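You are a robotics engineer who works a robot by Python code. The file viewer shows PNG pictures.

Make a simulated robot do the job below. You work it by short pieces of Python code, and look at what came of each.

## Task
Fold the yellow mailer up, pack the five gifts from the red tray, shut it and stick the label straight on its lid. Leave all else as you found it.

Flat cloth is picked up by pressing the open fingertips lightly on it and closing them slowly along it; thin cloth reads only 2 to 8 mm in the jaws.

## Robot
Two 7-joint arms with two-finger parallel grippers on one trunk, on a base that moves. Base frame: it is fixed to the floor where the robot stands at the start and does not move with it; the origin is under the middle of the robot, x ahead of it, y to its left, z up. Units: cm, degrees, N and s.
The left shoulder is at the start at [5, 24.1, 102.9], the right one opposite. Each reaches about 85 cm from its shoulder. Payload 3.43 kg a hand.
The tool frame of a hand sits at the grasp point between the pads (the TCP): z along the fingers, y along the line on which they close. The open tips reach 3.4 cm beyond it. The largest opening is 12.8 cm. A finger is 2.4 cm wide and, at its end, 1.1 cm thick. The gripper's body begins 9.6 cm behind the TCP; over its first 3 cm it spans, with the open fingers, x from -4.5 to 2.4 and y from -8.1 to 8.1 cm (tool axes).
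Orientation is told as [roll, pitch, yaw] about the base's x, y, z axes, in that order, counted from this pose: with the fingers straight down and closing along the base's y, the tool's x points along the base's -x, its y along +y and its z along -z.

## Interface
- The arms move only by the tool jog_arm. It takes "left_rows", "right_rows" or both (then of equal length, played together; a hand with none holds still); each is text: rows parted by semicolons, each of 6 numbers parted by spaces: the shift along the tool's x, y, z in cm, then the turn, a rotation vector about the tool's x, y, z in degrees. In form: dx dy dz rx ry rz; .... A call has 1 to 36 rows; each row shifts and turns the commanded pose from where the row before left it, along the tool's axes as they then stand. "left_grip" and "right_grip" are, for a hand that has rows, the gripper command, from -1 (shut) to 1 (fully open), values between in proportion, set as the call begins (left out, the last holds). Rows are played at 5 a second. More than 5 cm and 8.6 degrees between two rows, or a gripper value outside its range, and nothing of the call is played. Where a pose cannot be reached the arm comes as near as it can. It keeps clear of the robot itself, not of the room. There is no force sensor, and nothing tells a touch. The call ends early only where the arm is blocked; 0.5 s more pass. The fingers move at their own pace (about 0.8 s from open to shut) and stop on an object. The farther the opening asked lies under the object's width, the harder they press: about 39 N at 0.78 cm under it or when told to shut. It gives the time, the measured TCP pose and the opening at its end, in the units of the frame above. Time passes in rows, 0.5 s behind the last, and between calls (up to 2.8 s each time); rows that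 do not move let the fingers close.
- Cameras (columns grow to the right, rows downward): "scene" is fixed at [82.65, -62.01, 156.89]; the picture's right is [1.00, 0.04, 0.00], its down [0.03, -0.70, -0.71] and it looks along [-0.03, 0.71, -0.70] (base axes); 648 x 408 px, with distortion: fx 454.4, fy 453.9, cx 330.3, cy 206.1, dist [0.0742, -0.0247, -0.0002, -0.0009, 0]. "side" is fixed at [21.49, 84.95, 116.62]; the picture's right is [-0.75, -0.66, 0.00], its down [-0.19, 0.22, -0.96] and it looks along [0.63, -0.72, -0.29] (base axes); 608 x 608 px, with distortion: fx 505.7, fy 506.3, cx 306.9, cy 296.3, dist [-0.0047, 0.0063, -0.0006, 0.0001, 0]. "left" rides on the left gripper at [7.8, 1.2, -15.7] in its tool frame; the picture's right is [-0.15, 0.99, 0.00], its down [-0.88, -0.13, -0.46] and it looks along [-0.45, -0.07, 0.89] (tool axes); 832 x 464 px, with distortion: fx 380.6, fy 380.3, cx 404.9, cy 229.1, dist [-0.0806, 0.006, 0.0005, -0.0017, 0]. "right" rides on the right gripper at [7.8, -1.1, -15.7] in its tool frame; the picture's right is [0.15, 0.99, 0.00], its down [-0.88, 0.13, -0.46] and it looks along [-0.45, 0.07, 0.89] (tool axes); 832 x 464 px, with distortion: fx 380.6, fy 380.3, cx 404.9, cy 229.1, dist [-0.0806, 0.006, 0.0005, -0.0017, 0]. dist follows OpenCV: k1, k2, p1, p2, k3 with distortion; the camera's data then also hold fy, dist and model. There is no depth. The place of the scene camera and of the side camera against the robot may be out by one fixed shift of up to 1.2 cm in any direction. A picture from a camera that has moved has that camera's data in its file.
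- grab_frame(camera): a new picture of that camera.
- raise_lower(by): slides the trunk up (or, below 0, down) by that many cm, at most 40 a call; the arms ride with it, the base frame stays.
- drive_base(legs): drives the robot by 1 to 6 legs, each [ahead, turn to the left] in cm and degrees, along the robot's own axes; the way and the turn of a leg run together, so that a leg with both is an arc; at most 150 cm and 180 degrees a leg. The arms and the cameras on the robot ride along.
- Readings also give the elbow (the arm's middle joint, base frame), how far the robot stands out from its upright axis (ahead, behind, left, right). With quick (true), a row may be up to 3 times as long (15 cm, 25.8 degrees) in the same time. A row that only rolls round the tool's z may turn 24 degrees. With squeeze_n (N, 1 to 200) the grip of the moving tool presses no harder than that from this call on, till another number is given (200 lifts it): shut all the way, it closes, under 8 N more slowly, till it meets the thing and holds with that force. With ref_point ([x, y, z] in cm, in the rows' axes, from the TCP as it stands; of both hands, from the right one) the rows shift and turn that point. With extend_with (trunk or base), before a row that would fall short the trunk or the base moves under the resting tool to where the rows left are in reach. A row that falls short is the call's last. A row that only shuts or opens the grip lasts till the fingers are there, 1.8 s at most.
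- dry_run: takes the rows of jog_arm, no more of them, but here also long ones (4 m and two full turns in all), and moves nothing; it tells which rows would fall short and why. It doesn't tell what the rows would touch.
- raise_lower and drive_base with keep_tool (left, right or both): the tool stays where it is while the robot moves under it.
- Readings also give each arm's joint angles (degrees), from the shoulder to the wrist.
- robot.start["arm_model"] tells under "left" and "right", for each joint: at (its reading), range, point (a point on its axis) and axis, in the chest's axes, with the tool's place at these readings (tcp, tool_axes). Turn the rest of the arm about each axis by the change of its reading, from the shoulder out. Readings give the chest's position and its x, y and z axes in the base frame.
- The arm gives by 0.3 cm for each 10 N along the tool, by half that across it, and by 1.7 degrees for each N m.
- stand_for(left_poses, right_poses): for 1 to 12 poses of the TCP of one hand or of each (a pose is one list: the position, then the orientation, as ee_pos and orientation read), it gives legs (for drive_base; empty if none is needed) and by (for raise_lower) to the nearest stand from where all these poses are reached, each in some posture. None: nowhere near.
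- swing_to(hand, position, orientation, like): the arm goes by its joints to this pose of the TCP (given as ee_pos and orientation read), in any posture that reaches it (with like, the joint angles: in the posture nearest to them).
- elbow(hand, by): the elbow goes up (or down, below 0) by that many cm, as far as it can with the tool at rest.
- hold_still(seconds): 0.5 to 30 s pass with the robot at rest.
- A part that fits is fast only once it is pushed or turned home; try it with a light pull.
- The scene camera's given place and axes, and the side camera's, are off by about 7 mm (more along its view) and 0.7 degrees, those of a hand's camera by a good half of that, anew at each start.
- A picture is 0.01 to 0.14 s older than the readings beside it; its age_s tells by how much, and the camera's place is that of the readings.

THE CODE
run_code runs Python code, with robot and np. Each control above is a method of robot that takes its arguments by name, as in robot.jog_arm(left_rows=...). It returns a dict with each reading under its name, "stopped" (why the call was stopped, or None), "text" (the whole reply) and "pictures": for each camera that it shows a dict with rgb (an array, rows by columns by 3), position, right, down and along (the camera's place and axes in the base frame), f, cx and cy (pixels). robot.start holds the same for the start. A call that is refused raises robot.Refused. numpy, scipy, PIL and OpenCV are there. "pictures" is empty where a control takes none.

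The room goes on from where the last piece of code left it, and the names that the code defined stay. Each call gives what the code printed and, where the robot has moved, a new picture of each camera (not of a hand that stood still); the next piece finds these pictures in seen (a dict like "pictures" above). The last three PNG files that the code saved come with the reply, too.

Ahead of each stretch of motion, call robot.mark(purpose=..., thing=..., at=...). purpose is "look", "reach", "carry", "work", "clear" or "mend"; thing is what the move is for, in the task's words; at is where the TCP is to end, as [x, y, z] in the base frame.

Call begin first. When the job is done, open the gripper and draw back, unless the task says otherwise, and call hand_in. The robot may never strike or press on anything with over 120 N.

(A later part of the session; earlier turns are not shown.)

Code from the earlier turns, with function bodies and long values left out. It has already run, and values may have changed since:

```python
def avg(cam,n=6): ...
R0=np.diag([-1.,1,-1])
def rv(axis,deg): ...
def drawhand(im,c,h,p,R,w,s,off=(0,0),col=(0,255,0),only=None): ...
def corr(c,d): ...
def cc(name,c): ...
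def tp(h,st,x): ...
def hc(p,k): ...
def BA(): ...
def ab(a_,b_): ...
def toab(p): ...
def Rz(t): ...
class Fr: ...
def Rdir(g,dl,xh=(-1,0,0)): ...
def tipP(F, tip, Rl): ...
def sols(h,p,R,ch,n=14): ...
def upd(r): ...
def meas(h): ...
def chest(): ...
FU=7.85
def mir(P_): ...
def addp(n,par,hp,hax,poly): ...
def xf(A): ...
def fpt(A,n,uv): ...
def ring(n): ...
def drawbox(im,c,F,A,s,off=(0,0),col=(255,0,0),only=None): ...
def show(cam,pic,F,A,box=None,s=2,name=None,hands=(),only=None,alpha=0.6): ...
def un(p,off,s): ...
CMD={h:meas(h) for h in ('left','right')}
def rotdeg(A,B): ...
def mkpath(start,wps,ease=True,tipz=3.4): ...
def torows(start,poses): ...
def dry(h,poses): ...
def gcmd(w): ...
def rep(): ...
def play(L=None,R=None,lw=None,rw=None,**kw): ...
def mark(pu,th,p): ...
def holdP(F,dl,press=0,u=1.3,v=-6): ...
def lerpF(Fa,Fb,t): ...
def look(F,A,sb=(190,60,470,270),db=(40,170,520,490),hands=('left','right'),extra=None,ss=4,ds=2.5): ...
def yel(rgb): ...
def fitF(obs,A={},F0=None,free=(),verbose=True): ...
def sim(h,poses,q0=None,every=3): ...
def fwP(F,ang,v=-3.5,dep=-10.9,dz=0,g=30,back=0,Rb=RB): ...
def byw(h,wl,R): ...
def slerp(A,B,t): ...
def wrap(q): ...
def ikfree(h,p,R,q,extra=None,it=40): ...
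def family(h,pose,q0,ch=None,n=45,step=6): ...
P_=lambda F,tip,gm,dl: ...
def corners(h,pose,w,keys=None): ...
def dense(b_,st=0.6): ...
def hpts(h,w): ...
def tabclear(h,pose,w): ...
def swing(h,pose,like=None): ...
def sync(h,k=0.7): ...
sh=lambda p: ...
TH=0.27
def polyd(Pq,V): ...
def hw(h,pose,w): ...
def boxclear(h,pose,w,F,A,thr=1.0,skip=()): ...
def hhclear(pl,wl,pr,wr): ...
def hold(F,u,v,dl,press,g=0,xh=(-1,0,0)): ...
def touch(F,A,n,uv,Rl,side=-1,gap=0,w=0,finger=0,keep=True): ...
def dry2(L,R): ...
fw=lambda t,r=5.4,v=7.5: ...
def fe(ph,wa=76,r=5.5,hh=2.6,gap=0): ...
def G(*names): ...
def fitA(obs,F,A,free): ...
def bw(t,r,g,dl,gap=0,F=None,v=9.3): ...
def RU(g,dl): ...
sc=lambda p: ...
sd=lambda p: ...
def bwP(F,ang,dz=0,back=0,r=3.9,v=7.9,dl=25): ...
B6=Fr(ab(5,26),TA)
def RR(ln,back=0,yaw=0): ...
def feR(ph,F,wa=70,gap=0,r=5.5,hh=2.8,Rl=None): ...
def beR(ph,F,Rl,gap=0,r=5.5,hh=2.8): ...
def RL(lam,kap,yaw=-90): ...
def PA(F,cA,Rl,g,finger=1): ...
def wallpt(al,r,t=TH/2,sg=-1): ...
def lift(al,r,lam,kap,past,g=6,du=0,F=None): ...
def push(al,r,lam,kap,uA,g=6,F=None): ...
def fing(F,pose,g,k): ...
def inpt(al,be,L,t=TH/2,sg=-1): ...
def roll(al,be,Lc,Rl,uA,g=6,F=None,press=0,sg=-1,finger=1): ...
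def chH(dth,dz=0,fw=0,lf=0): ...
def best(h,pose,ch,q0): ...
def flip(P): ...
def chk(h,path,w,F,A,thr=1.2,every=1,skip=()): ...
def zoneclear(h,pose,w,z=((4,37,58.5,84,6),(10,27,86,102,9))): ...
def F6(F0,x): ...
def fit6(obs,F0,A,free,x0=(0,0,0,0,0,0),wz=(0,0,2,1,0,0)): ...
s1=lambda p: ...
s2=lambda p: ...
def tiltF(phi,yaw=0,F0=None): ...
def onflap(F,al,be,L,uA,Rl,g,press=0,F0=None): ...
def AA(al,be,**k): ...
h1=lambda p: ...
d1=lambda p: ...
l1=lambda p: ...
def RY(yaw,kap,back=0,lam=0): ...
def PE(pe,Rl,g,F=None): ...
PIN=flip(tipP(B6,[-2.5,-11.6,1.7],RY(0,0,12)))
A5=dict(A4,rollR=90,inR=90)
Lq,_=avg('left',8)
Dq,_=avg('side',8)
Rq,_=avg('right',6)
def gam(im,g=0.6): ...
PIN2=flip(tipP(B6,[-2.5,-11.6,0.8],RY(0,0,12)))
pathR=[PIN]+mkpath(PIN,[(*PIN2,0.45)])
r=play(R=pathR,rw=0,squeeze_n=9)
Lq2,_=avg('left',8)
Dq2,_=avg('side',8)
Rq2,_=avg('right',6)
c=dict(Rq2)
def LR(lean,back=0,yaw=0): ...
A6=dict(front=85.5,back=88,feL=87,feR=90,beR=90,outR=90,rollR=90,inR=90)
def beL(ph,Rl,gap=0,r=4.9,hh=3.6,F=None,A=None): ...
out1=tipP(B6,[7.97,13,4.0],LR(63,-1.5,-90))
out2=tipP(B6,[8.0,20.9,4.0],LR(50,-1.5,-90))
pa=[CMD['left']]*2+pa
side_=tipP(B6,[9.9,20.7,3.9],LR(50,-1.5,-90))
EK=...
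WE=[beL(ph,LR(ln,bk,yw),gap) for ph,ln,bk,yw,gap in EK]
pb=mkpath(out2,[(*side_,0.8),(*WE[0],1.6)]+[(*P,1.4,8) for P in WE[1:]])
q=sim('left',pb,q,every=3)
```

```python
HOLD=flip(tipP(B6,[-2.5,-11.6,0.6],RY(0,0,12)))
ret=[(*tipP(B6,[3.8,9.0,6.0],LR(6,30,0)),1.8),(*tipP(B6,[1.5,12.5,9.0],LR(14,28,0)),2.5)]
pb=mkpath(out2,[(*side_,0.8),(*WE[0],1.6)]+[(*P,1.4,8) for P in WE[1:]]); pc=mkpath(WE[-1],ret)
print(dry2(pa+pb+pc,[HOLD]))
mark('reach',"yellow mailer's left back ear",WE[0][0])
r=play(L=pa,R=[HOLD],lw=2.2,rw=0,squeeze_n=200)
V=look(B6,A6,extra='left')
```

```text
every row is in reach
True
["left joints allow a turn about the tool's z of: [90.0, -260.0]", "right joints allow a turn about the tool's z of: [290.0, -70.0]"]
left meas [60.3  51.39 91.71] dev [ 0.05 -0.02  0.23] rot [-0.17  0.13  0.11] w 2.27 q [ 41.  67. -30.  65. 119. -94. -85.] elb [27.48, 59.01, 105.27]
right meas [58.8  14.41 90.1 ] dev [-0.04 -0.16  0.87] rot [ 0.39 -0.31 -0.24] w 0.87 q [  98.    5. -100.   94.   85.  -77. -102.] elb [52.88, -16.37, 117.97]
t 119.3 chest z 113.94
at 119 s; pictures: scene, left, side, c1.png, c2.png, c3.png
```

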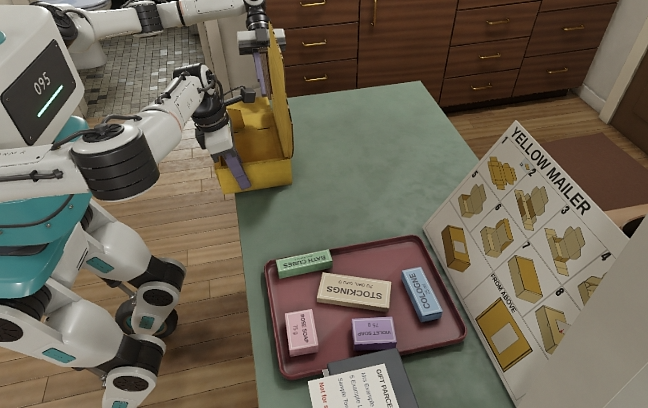

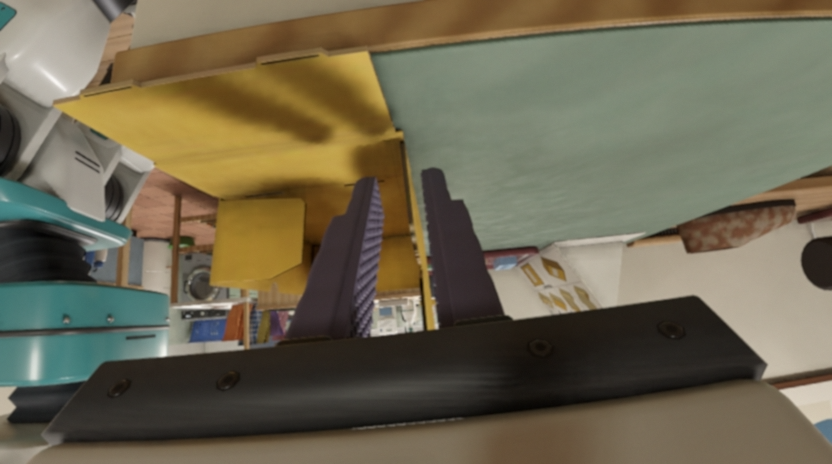

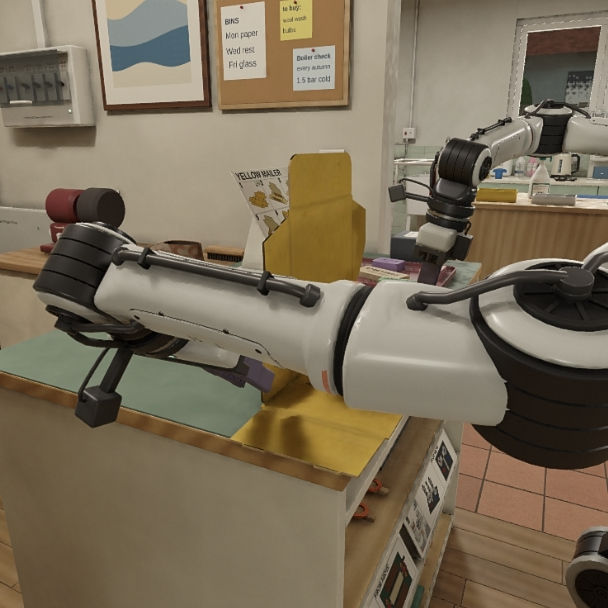

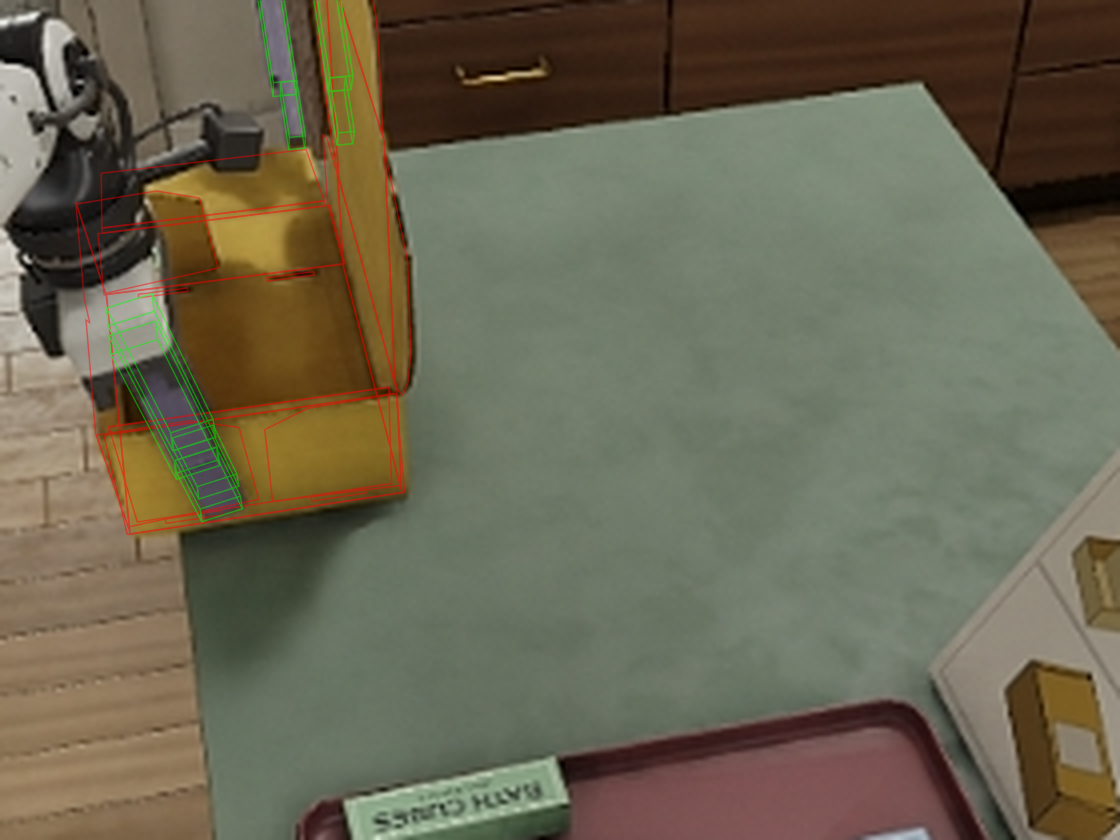

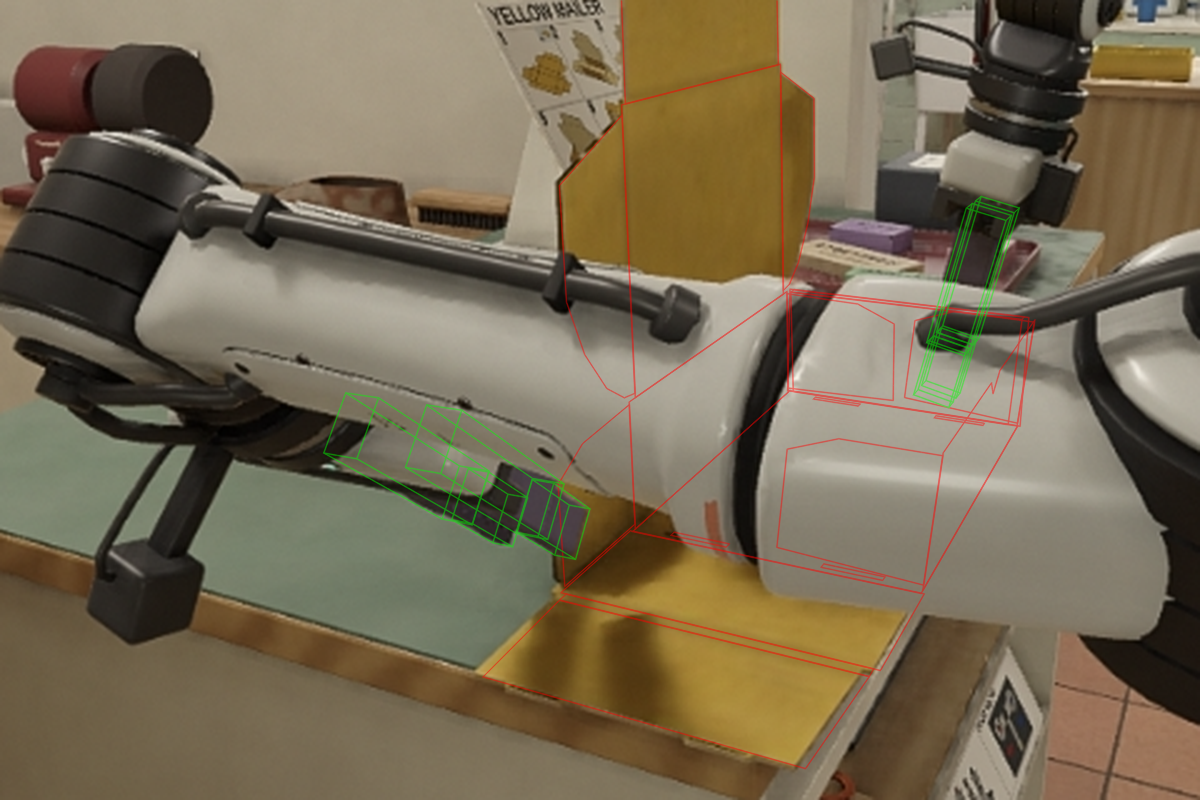

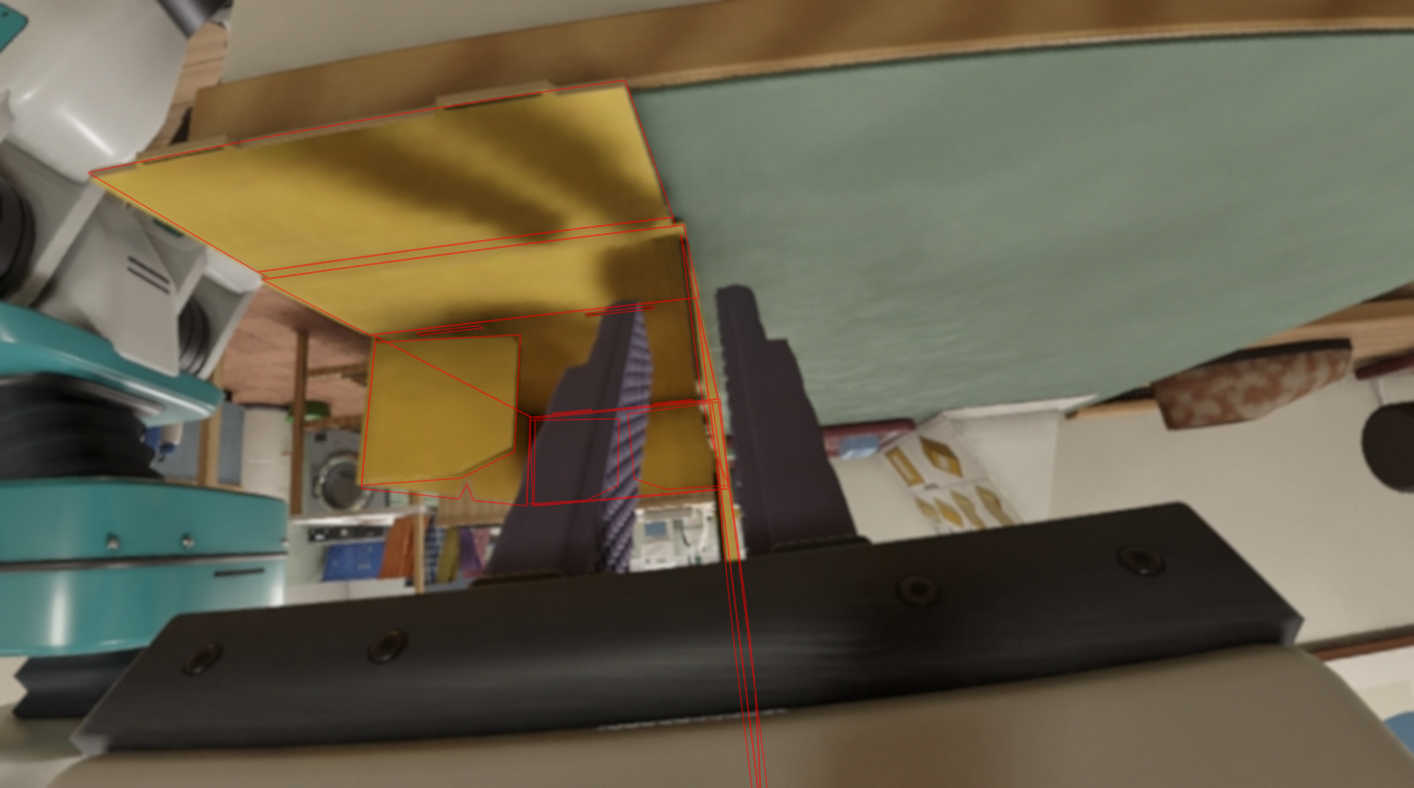

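```python
pb=mkpath(CMD['left'],[(*side_,0.6),(*WE[0],1.6)]+[(*P,1.4,8) for P in WE[1:]]); pc=mkpath(WE[-1],ret)
mark('work',"yellow mailer's left back ear",WE[-1][0])
r=play(L=pb+pc,lw=0)
A7=dict(A6,beL=87)
V=look(B6,A7,extra='left')
```

```text
["left joints allow a turn about the tool's z of: [230.0, -120.0]"]
left meas [55.2  39.4  97.39] dev [ 0.02 -0.02  0.18] rot [ 0.09  0.02 -0.15] w 0.0 q [ 35.  85. -24. 135.  78. -74.  58.] elb [20.94, 61.38, 111.63]
right meas [58.82 14.39 90.1 ] dev [-0.02 -0.18  0.87] rot [ 0.42 -0.4  -0.44] w 0.87 q [  98.    5. -100.   94.   85.  -77. -102.] elb [52.92, -16.63, 118.07]
t 125.3 chest z 113.85
at 125 s; pictures: scene, left, side, c1.png, c2.png, c3.png
```

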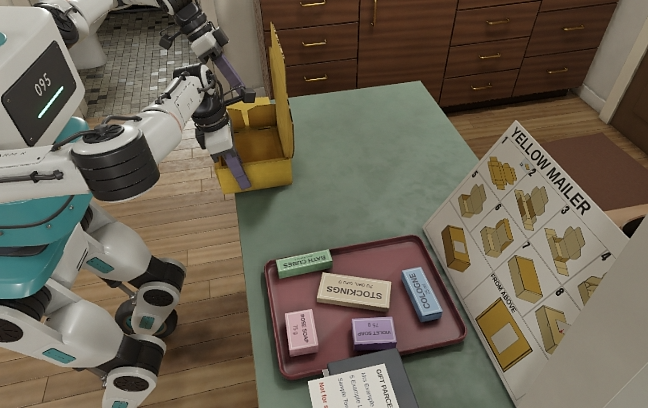

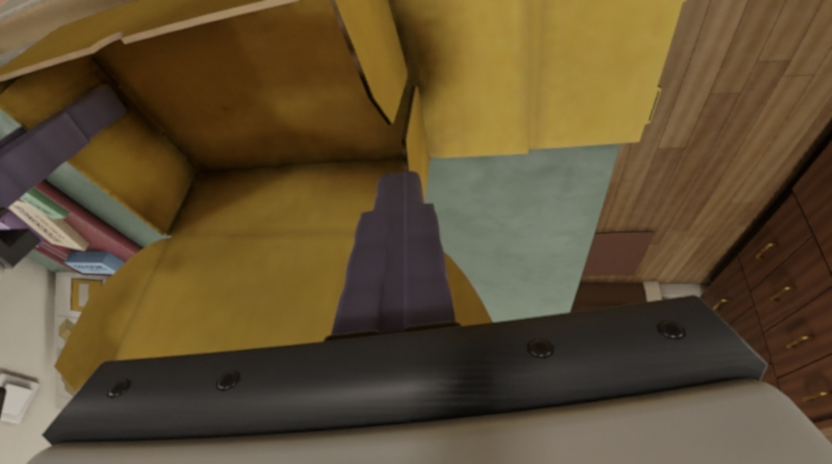

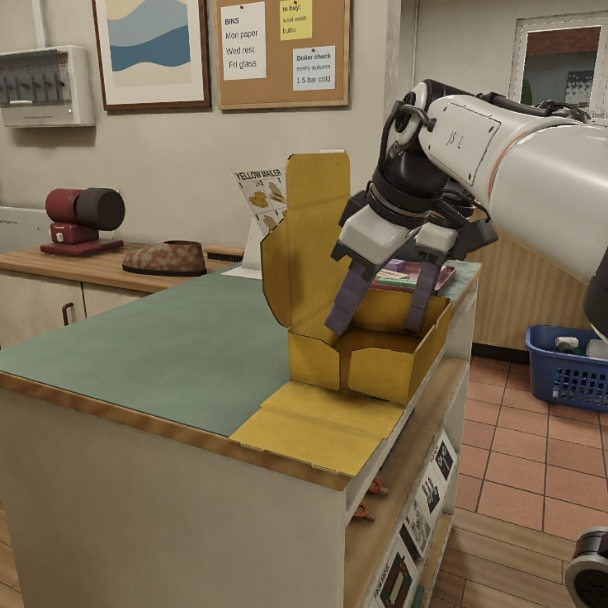

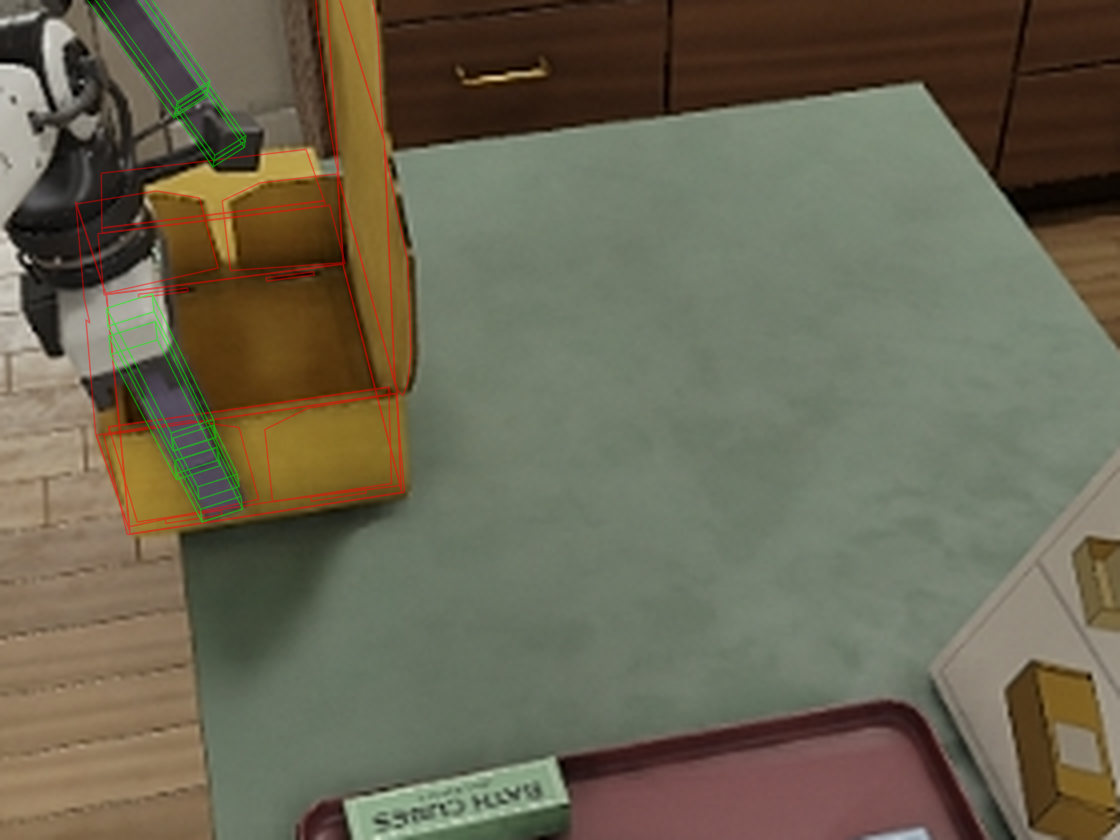

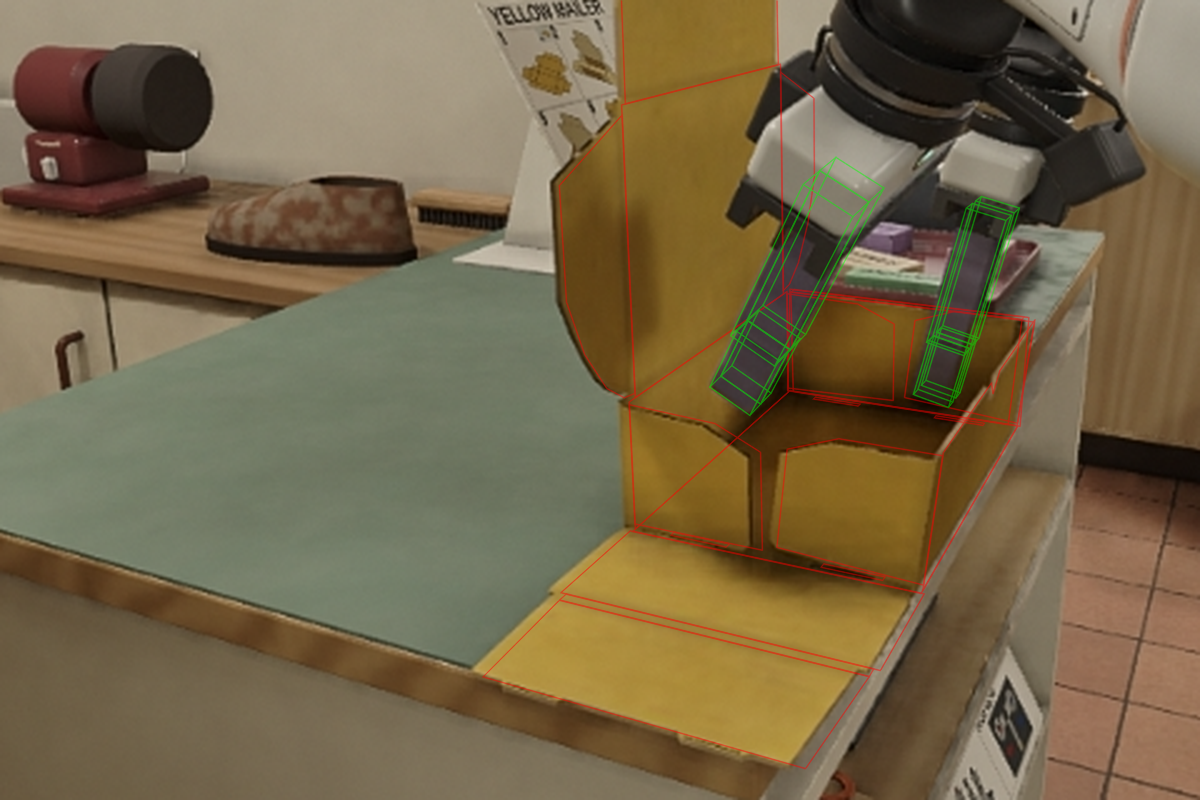

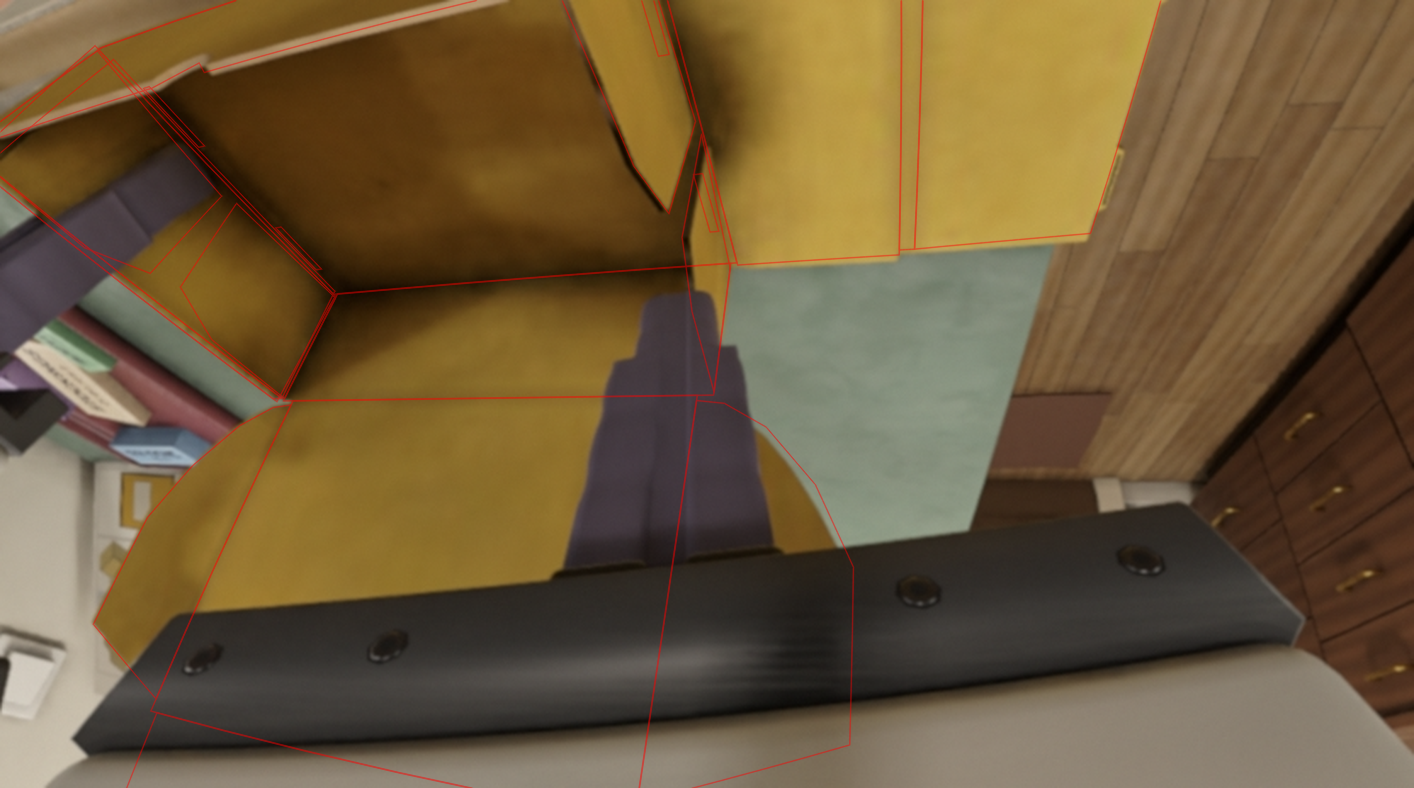

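```python
def yawF(F0,yaw,piv,sh_=(0,0)):
    p=F0.w([piv[0],piv[1],0]); c=p+Rz(yaw)@(F0.c-p)+F0.R@np.r_[sh_,0]; return Fr(c[:2],F0.th+yaw)
B8=yawF(B6,-0.5,(-2.5,-11.6),(0.05,0))
def LQ(l,b): return rv([1,0,0],-l)@rv([0,1,0],-b)@R0
gL=3.2
def liftL(al,r,l,b,past,du=0):
    Rl=LQ(l,b); ue=-8 if r<7.35 else -7.7+0.35*(r-8)/7.1; c=wallpt(al,r,sg=1)+[ue+du,0,0]
    return PA(B8,c+past*Rl[:,2]+1.15*Rl[:,0]+0.5*Rl[:,1],Rl,gL,-1)
def rollL(al,be,Lc,l,b,uA,press=0,f1=0.85):
    Rl=LQ(l,b); d=lambda x:np.array([0,np.cos(np.radians(x)),np.sin(np.radians(x))]); n=np.array([0,np.sin(np.radians(al+be)),-np.cos(np.radians(al+be))])
    p=np.array([0,12,-TH/2])+7.35*d(al)+0.65*d(al+be*f1)+Lc*d(al+be)+TH/2*n
    hgt=1.12*abs(Rl[:,0]@n)+0.47*abs(Rl[:,1]@n)+0.08*(abs(Rl[:,0]@n)+abs(Rl[:,1]@n)+abs(Rl[:,2]@n)-1)
    cA=p+n*(hgt-press); cA[0]=uA; return PA(B8,cA,Rl,gL,-1)
def PEL(pe,l,b,g=gL): Rl=LQ(l,b); return PA(B8,np.array(pe,float)-0.55*Rl[:,1],Rl,g,-1)
def AL(al,be,f1=.85): b1=min(be*f1,90); return dict(A7,outL=al,rollL=b1,inL=be-b1,feL=89,beL=89)
app=[(*tipP(B8,[-6.5,19,7.0],LQ(28,24)),3,8),(*liftL(0,10.5,40,23,-1.6,-1.3),2.6,8),(*liftL(0,10.5,40,23,2.9,-0.5),1.6)]
KL=[(liftL(0,10.5,40,23,3.1),0,0)]+[(liftL(al,r_,40,b_,3.1),al,0) for al,r_,b_ in ((14,10.5,24),(28,10.6,25),(42,10.8,26))]
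KL+=[(rollL(al,be,Lc,l,b_,uA),al,be) for al,be,Lc,l,b_,uA in ((58,2,0.3,40,25,-6.0),(73,3,0.8,40,22,-5.2),(88,4,1.2,40,19,-4.4))]
KR=[(rollL(90,be,Lc,l,b_,uA,0.15),90,be) for be,Lc,l,b_,uA in ((25,1.5,38,17,-4.0),(45,2.0,33,15,-3.7),(65,2.45,26,13,-3.5),(88,2.8,20,12,-3.4))]
KD_=[(PEL((-3.3,9.0,5.6),17,12),90,125),(PEL((-3.2,8.9,3.6),9,12),90,147),(PEL((-3.1,8.85,1.6),0,12),90,157)]
for P,al,be in KL+KR+KD_: print(al,be,fing(B8,P,gL,-1).round(2),fing(B8,P,gL,1).round(2),boxclear('left',P,gL,B8,AL(al,be),1.0),tabclear('left',P,gL),hhclear(P,gL,CMD['right'],.9)[0])
p_app=mkpath(CMD['left'],app); chk('left',p_app,gL,B8,AL(0,0),1.2)
p_up=mkpath(p_app[-1],[(*k[0],1.3) for k in KL]); p_roll=mkpath(p_up[-1],[(*k[0],0.7,5) for k in KR+KD_])
print(len(p_app),len(p_up),len(p_roll)); q=sim('left',p_app+p_up+p_roll,every=4); r=dry('left',p_app+p_up+p_roll)
```

```text
0 0 [-7.42 20.76 -3.12] [-7.42 24.05 -5.89] {'inL': (0.0, 'tipm')} (1.0, 'tipm') 30.0
14 0 [-7.37 20.48 -0.57] [-7.37 23.78 -3.34] {'inL': (0.0, 'tipm')} (0.9, 'tipp') 28.5
28 0 [-7.3  19.69  1.88] [-7.3  22.98 -0.89] {'rollL': (0.9, 'tipm'), 'inL': (0.0, 'tipm')} (0.9, 'tipp') 26.7
42 0 [-7.24 18.38  4.15] [-7.24 21.68  1.39] {'outL': (0.4, 'tipm'), 'rollL': (0.3, 'tipm'), 'inL': (0.0, 'tipm')} (1.9, 'tipp') 24.6
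58 2 [-6.   16.98  6.57] [-6.   20.27  3.81] {'outL': (0.4, 'tipm'), 'rollL': (0.0, 'tipm'), 'inL': (0.0, 'tipm')} (3.7, 'tipp') 22.5
73 3 [-5.2  15.26  8.11] [-5.2  18.55  5.35] {'outL': (1.0, 'tipm'), 'rollL': (0.4, 'tipm'), 'inL': (0.0, 'tipm')} (5.0, 'tipp') 20.5
88 4 [-4.4  12.97  9.09] [-4.4  16.27  6.32] {'rollL': (0.8, 'tipm'), 'inL': (0.0, 'tipm')} (5.9, 'tipp') 18.1
90 25 [-4.   11.62  9.41] [-4.   15.    6.76] {'rollL': (0.8, 'tipm'), 'inL': (0.0, 'tipm')} (6.4, 'tipp') 16.7
90 45 [-3.7  10.47  9.42] [-3.7  14.07  7.08] {'inL': (0.0, 'tipm')} (6.7, 'tipp') 15.6
90 65 [-3.5   9.36  8.86] [-3.5  13.22  6.97] {'feL': (0.6, 'tipp'), 'outL': (0.3, 'tipp'), 'rollL': (0.7, 'tipp'), 'inL': (0.0, 'tipm')} (6.7, 'tipp') 14.8
90 88 [-3.4   8.59  7.87] [-3.4  12.63  6.4 ] {'feL': (0.0, 'tipp'), 'outL': (0.0, 'tipp'), 'rollL': (0.4, 'tipp'), 'inL': (0.0, 'tipm')} (6.2, 'tipp') 14.3
90 125 [-3.3   8.47  5.76] [-3.3  12.59  4.5 ] {'feL': (0.0, 'tipp'), 'outL': (0.0, 'tipp'), 'rollL': (0.8, 'tipp'), 'inL': (0.0, 'tipm')} (4.3, 'tipp') 13.5
90 147 [-3.2   8.36  3.69] [-3.2  12.6   3.01] {'feL': (0.0, 'tipp'), 'outL': (0.0, 'tipp'), 'rollL': (0.7, 'finp'), 'inL': (0.0, 'tipm')} (2.9, 'tipp') 11.6
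90 157 [-3.1  8.3  1.6] [-3.1 12.6  1.6] {'feL': (0.0, 'tipp'), 'outL': (0.0, 'tipp'), 'rollL': (0.0, 'finp'), 'inL': (0.0, 'tipm')} (1.6, 'tipm') 9.5
6 [-9.3 23.2  1.4] {'inL': (0.8, 'tipp')} (2.8, 'tipp')
9 [-9.2 23.8 -2.8] {'inL': (0.7, 'tipm')} (2.7, 'tipp')
10 [-8.4 23.  -3.9] {'inL': (0.5, 'tipm')} (1.9, 'tipp')
11 [-8.  22.5 -4.4] {'inL': (0.4, 'tipm')} (1.5, 'tipp')
12 14 16
0 [ 30.  96. -25. 136.  83. -61.  57.] elb [ 5. 55.  3.] wr [29. 36.  3.] 0.0 0.0
4 [ 51. 125. -72. 135. 124. -32.  10.] elb [-7. 51. 11.] wr [20. 47. -2.] 0.0 0.0
8 [  68.  122. -103.  121.  141.  -37.  -22.] elb [-9. 51.  5.] wr [ 16.  54. -11.] 0.0 0.0
12 [  68.  114. -105.  119.  140.  -30.  -20.] elb [-5. 53.  4.] wr [ 19.  52. -14.] 0.0 0.0
16 [ 65. 120. -95. 126. 137. -31. -11.] elb [-7. 52.  6.] wr [19. 51. -9.] 0.0 0.0
20 [ 60. 121. -83. 131. 134. -32.   1.] elb [-7. 52.  7.] wr [20. 49. -5.] 0.0 0.0
24 [ 54. 114. -67. 129. 129. -39.  16.] elb [-3. 53.  7.] wr [25. 46. -2.] 0.0 0.0
28 [ 50. 108. -56. 129. 120. -45.  29.] elb [-0. 54.  6.] wr [27. 44.  0.] 0.0 0.0
32 [ 46.  87. -38. 130.  96. -74.  57.] elb [ 8. 55. -1.] wr [31. 36.  3.] 0.0 0.0
36 [ 47.  79. -40. 131.  86. -82.  62.] elb [11. 54. -4.] wr [32. 33.  2.] 0.0 0.0
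40 [  52.   65.  -47.  131.   72. -100.   69.] elb [17. 52. -8.] wr [34. 28. -0.] 0.0 0.0
41 [  53.   63.  -49.  131.   70. -102.   70.] elb [18. 51. -8.] wr [34. 27. -1.] 0.0 0.0
every row is in reach
at 125 s; pictures: scene, side
```

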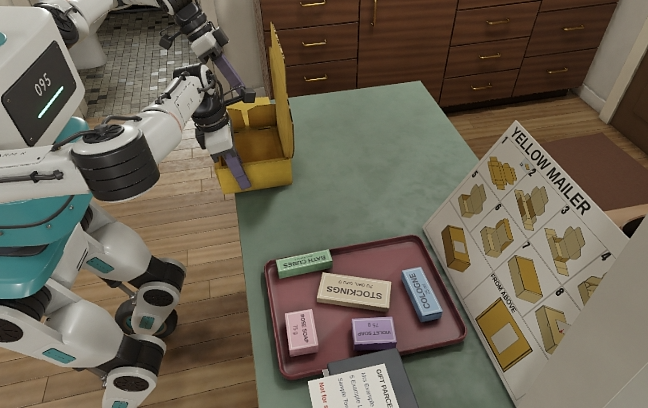

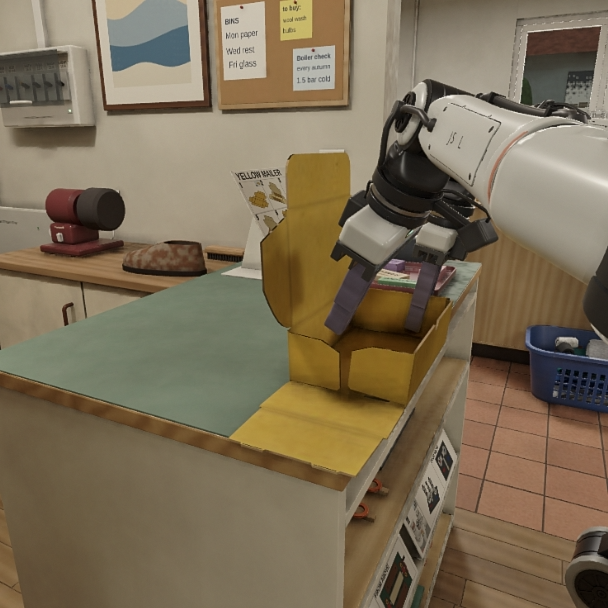

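```python
app=[(*tipP(B8,[-7.5,19,7.0],LQ(28,24)),2.8,8),(*liftL(0,10.5,40,23,-1.6,-1.4),2.4,8),(*liftL(0,10.5,40,23,2.7,-0.5),1.5)]
KL=[(liftL(0,10.5,40,23,2.85),0,0)]+[(liftL(al,r_,40,b_,2.85),al,0) for al,r_,b_ in ((14,10.5,24),(28,10.6,25),(42,10.8,26))]+KL[4:]
p_app=mkpath(CMD['left'],app); chk('left',p_app,gL,B8,AL(0,0),1.2)
p_up=mkpath(p_app[-1],[(*KL[0][0],0.7)]+[(*k[0],1.3) for k in KL[1:]])
mark('reach',"yellow mailer's left side flap",p_app[-1][0])
r=play(L=p_app,lw=gL)
V=look(B8,AL(0,0),extra='left')
```

```text
10 [-9.3 23.8 -2.8] {'inL': (0.7, 'tipm')} (2.8, 'tipp')
11 [-8.5 23.  -3.8] {'inL': (0.5, 'tipm')} (2.0, 'tipp')
12 [-8.1 22.6 -4.2] {'inL': (0.4, 'tipm')} (1.6, 'tipp')
["left joints allow a turn about the tool's z of: [170.0, -210.0]"]
left meas [43.58 47.89 83.75] dev [ 0.13 -0.08  0.27] rot [ 0.03  0.04 -0.35] w 3.22 q [  70.  116. -107.  120.  137.  -31.  -18.] elb [6.46, 58.4, 117.33]
right meas [58.82 14.4  90.09] dev [-0.02 -0.17  0.86] rot [ 0.42 -0.4  -0.44] w 0.87 q [  98.    5. -100.   94.   85.  -77. -101.] elb [52.76, -16.58, 118.21]
t 128.3 chest z 113.95
at 128 s; pictures: scene, left, side, c1.png, c2.png, c3.png
```

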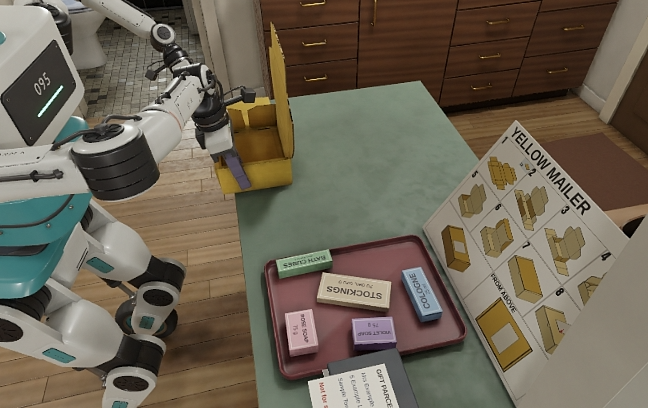

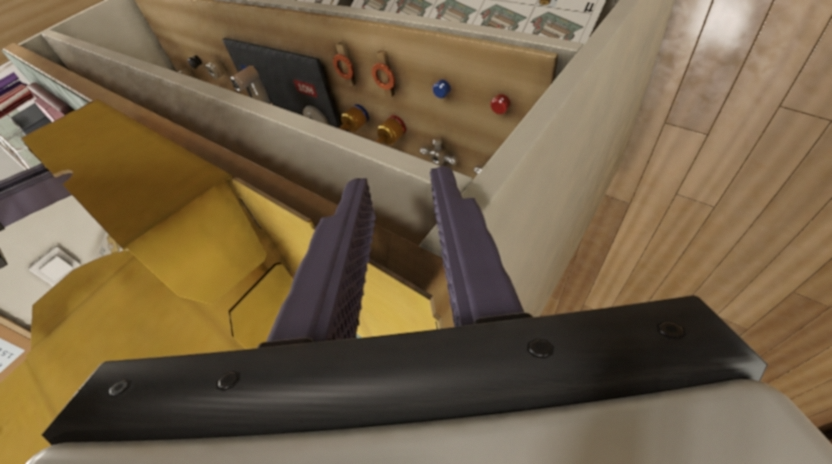

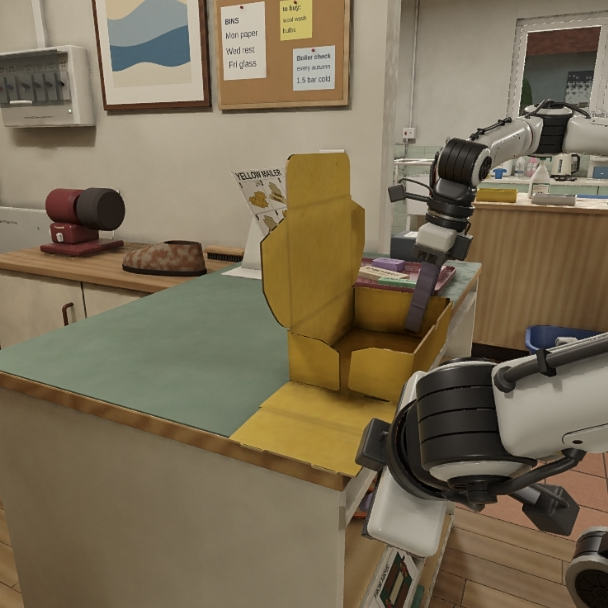

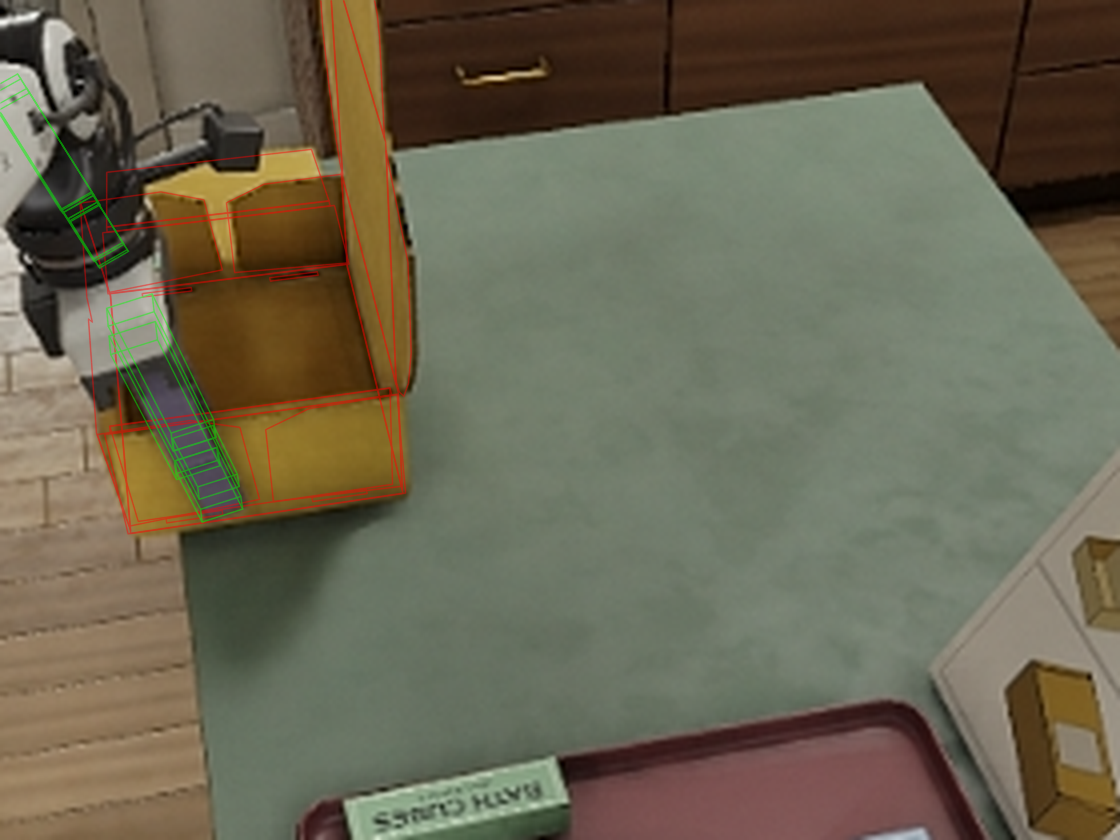

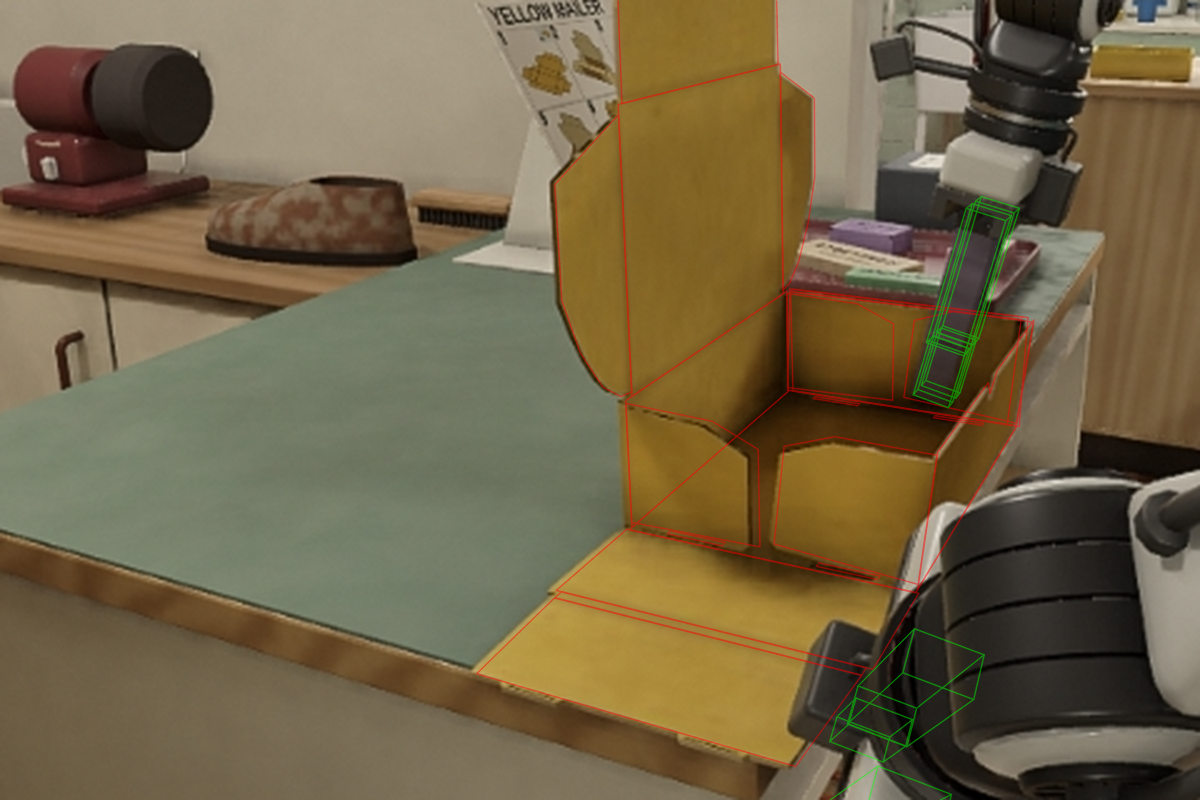

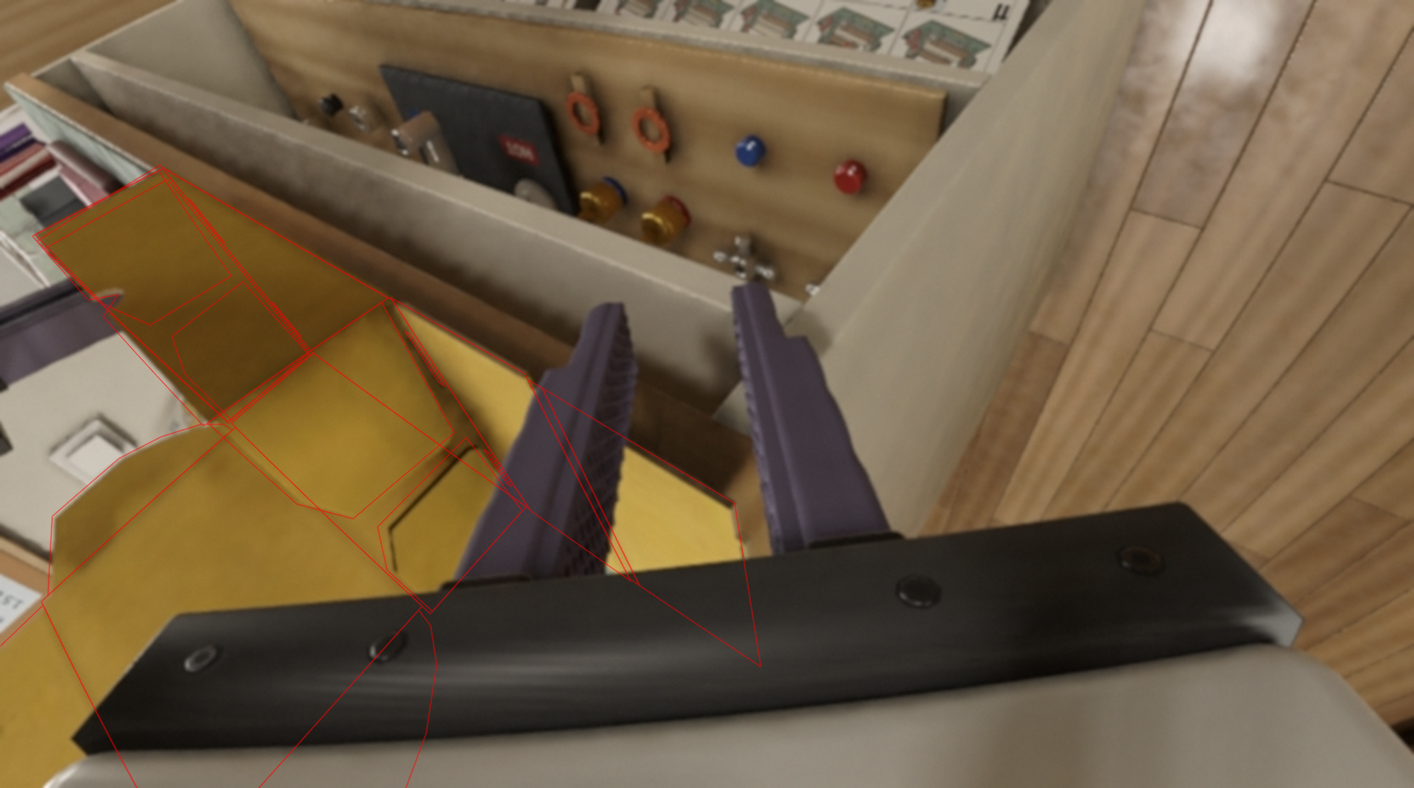

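```python
KL=[(liftL(0,10.5,40,23,2.85),0,0)]+[(liftL(al,r_,40,b_,2.85,du),al,0) for al,r_,b_,du in ((14,10.5,24,.15),(28,10.6,25,.25),(42,10.8,26,.5))]+KL[4:]
p_up=mkpath(CMD['left'],[(*KL[0][0],0.7)]+[(*k[0],1.25) for k in KL[1:]])
print([tabclear('left',P,gL)[0] for P in p_up])
mark('work',"yellow mailer's left side wall",p_up[-1][0])
r=play(L=p_up,lw=gL)
V=look(B8,AL(88,4),extra='left')
```

```text
[1.3, 1.0, 0.9, 0.8, 0.8, 0.7, 1.1, 2.0, 2.7, 3.5, 4.1, 4.8, 5.3, 5.7, 5.9]
["left joints allow a turn about the tool's z of: [200.0, -180.0]"]
left meas [49.29 41.21 95.48] dev [-0.01 -0.09  0.01] rot [ 0.27  0.08 -0.31] w 3.15 q [ 57. 112. -68. 130. 125. -41.  21.] elb [9.86, 59.23, 119.82]
right meas [59.   14.3  90.08] dev [ 0.16 -0.27  0.85] rot [ 0.79 -0.31 -1.15] w 0.87 q [  98.    5. -100.   94.   85.  -77. -101.] elb [52.82, -16.48, 118.12]
t 131.7 chest z 113.95
at 132 s; pictures: scene, left, side, c1.png, c2.png, c3.png
```

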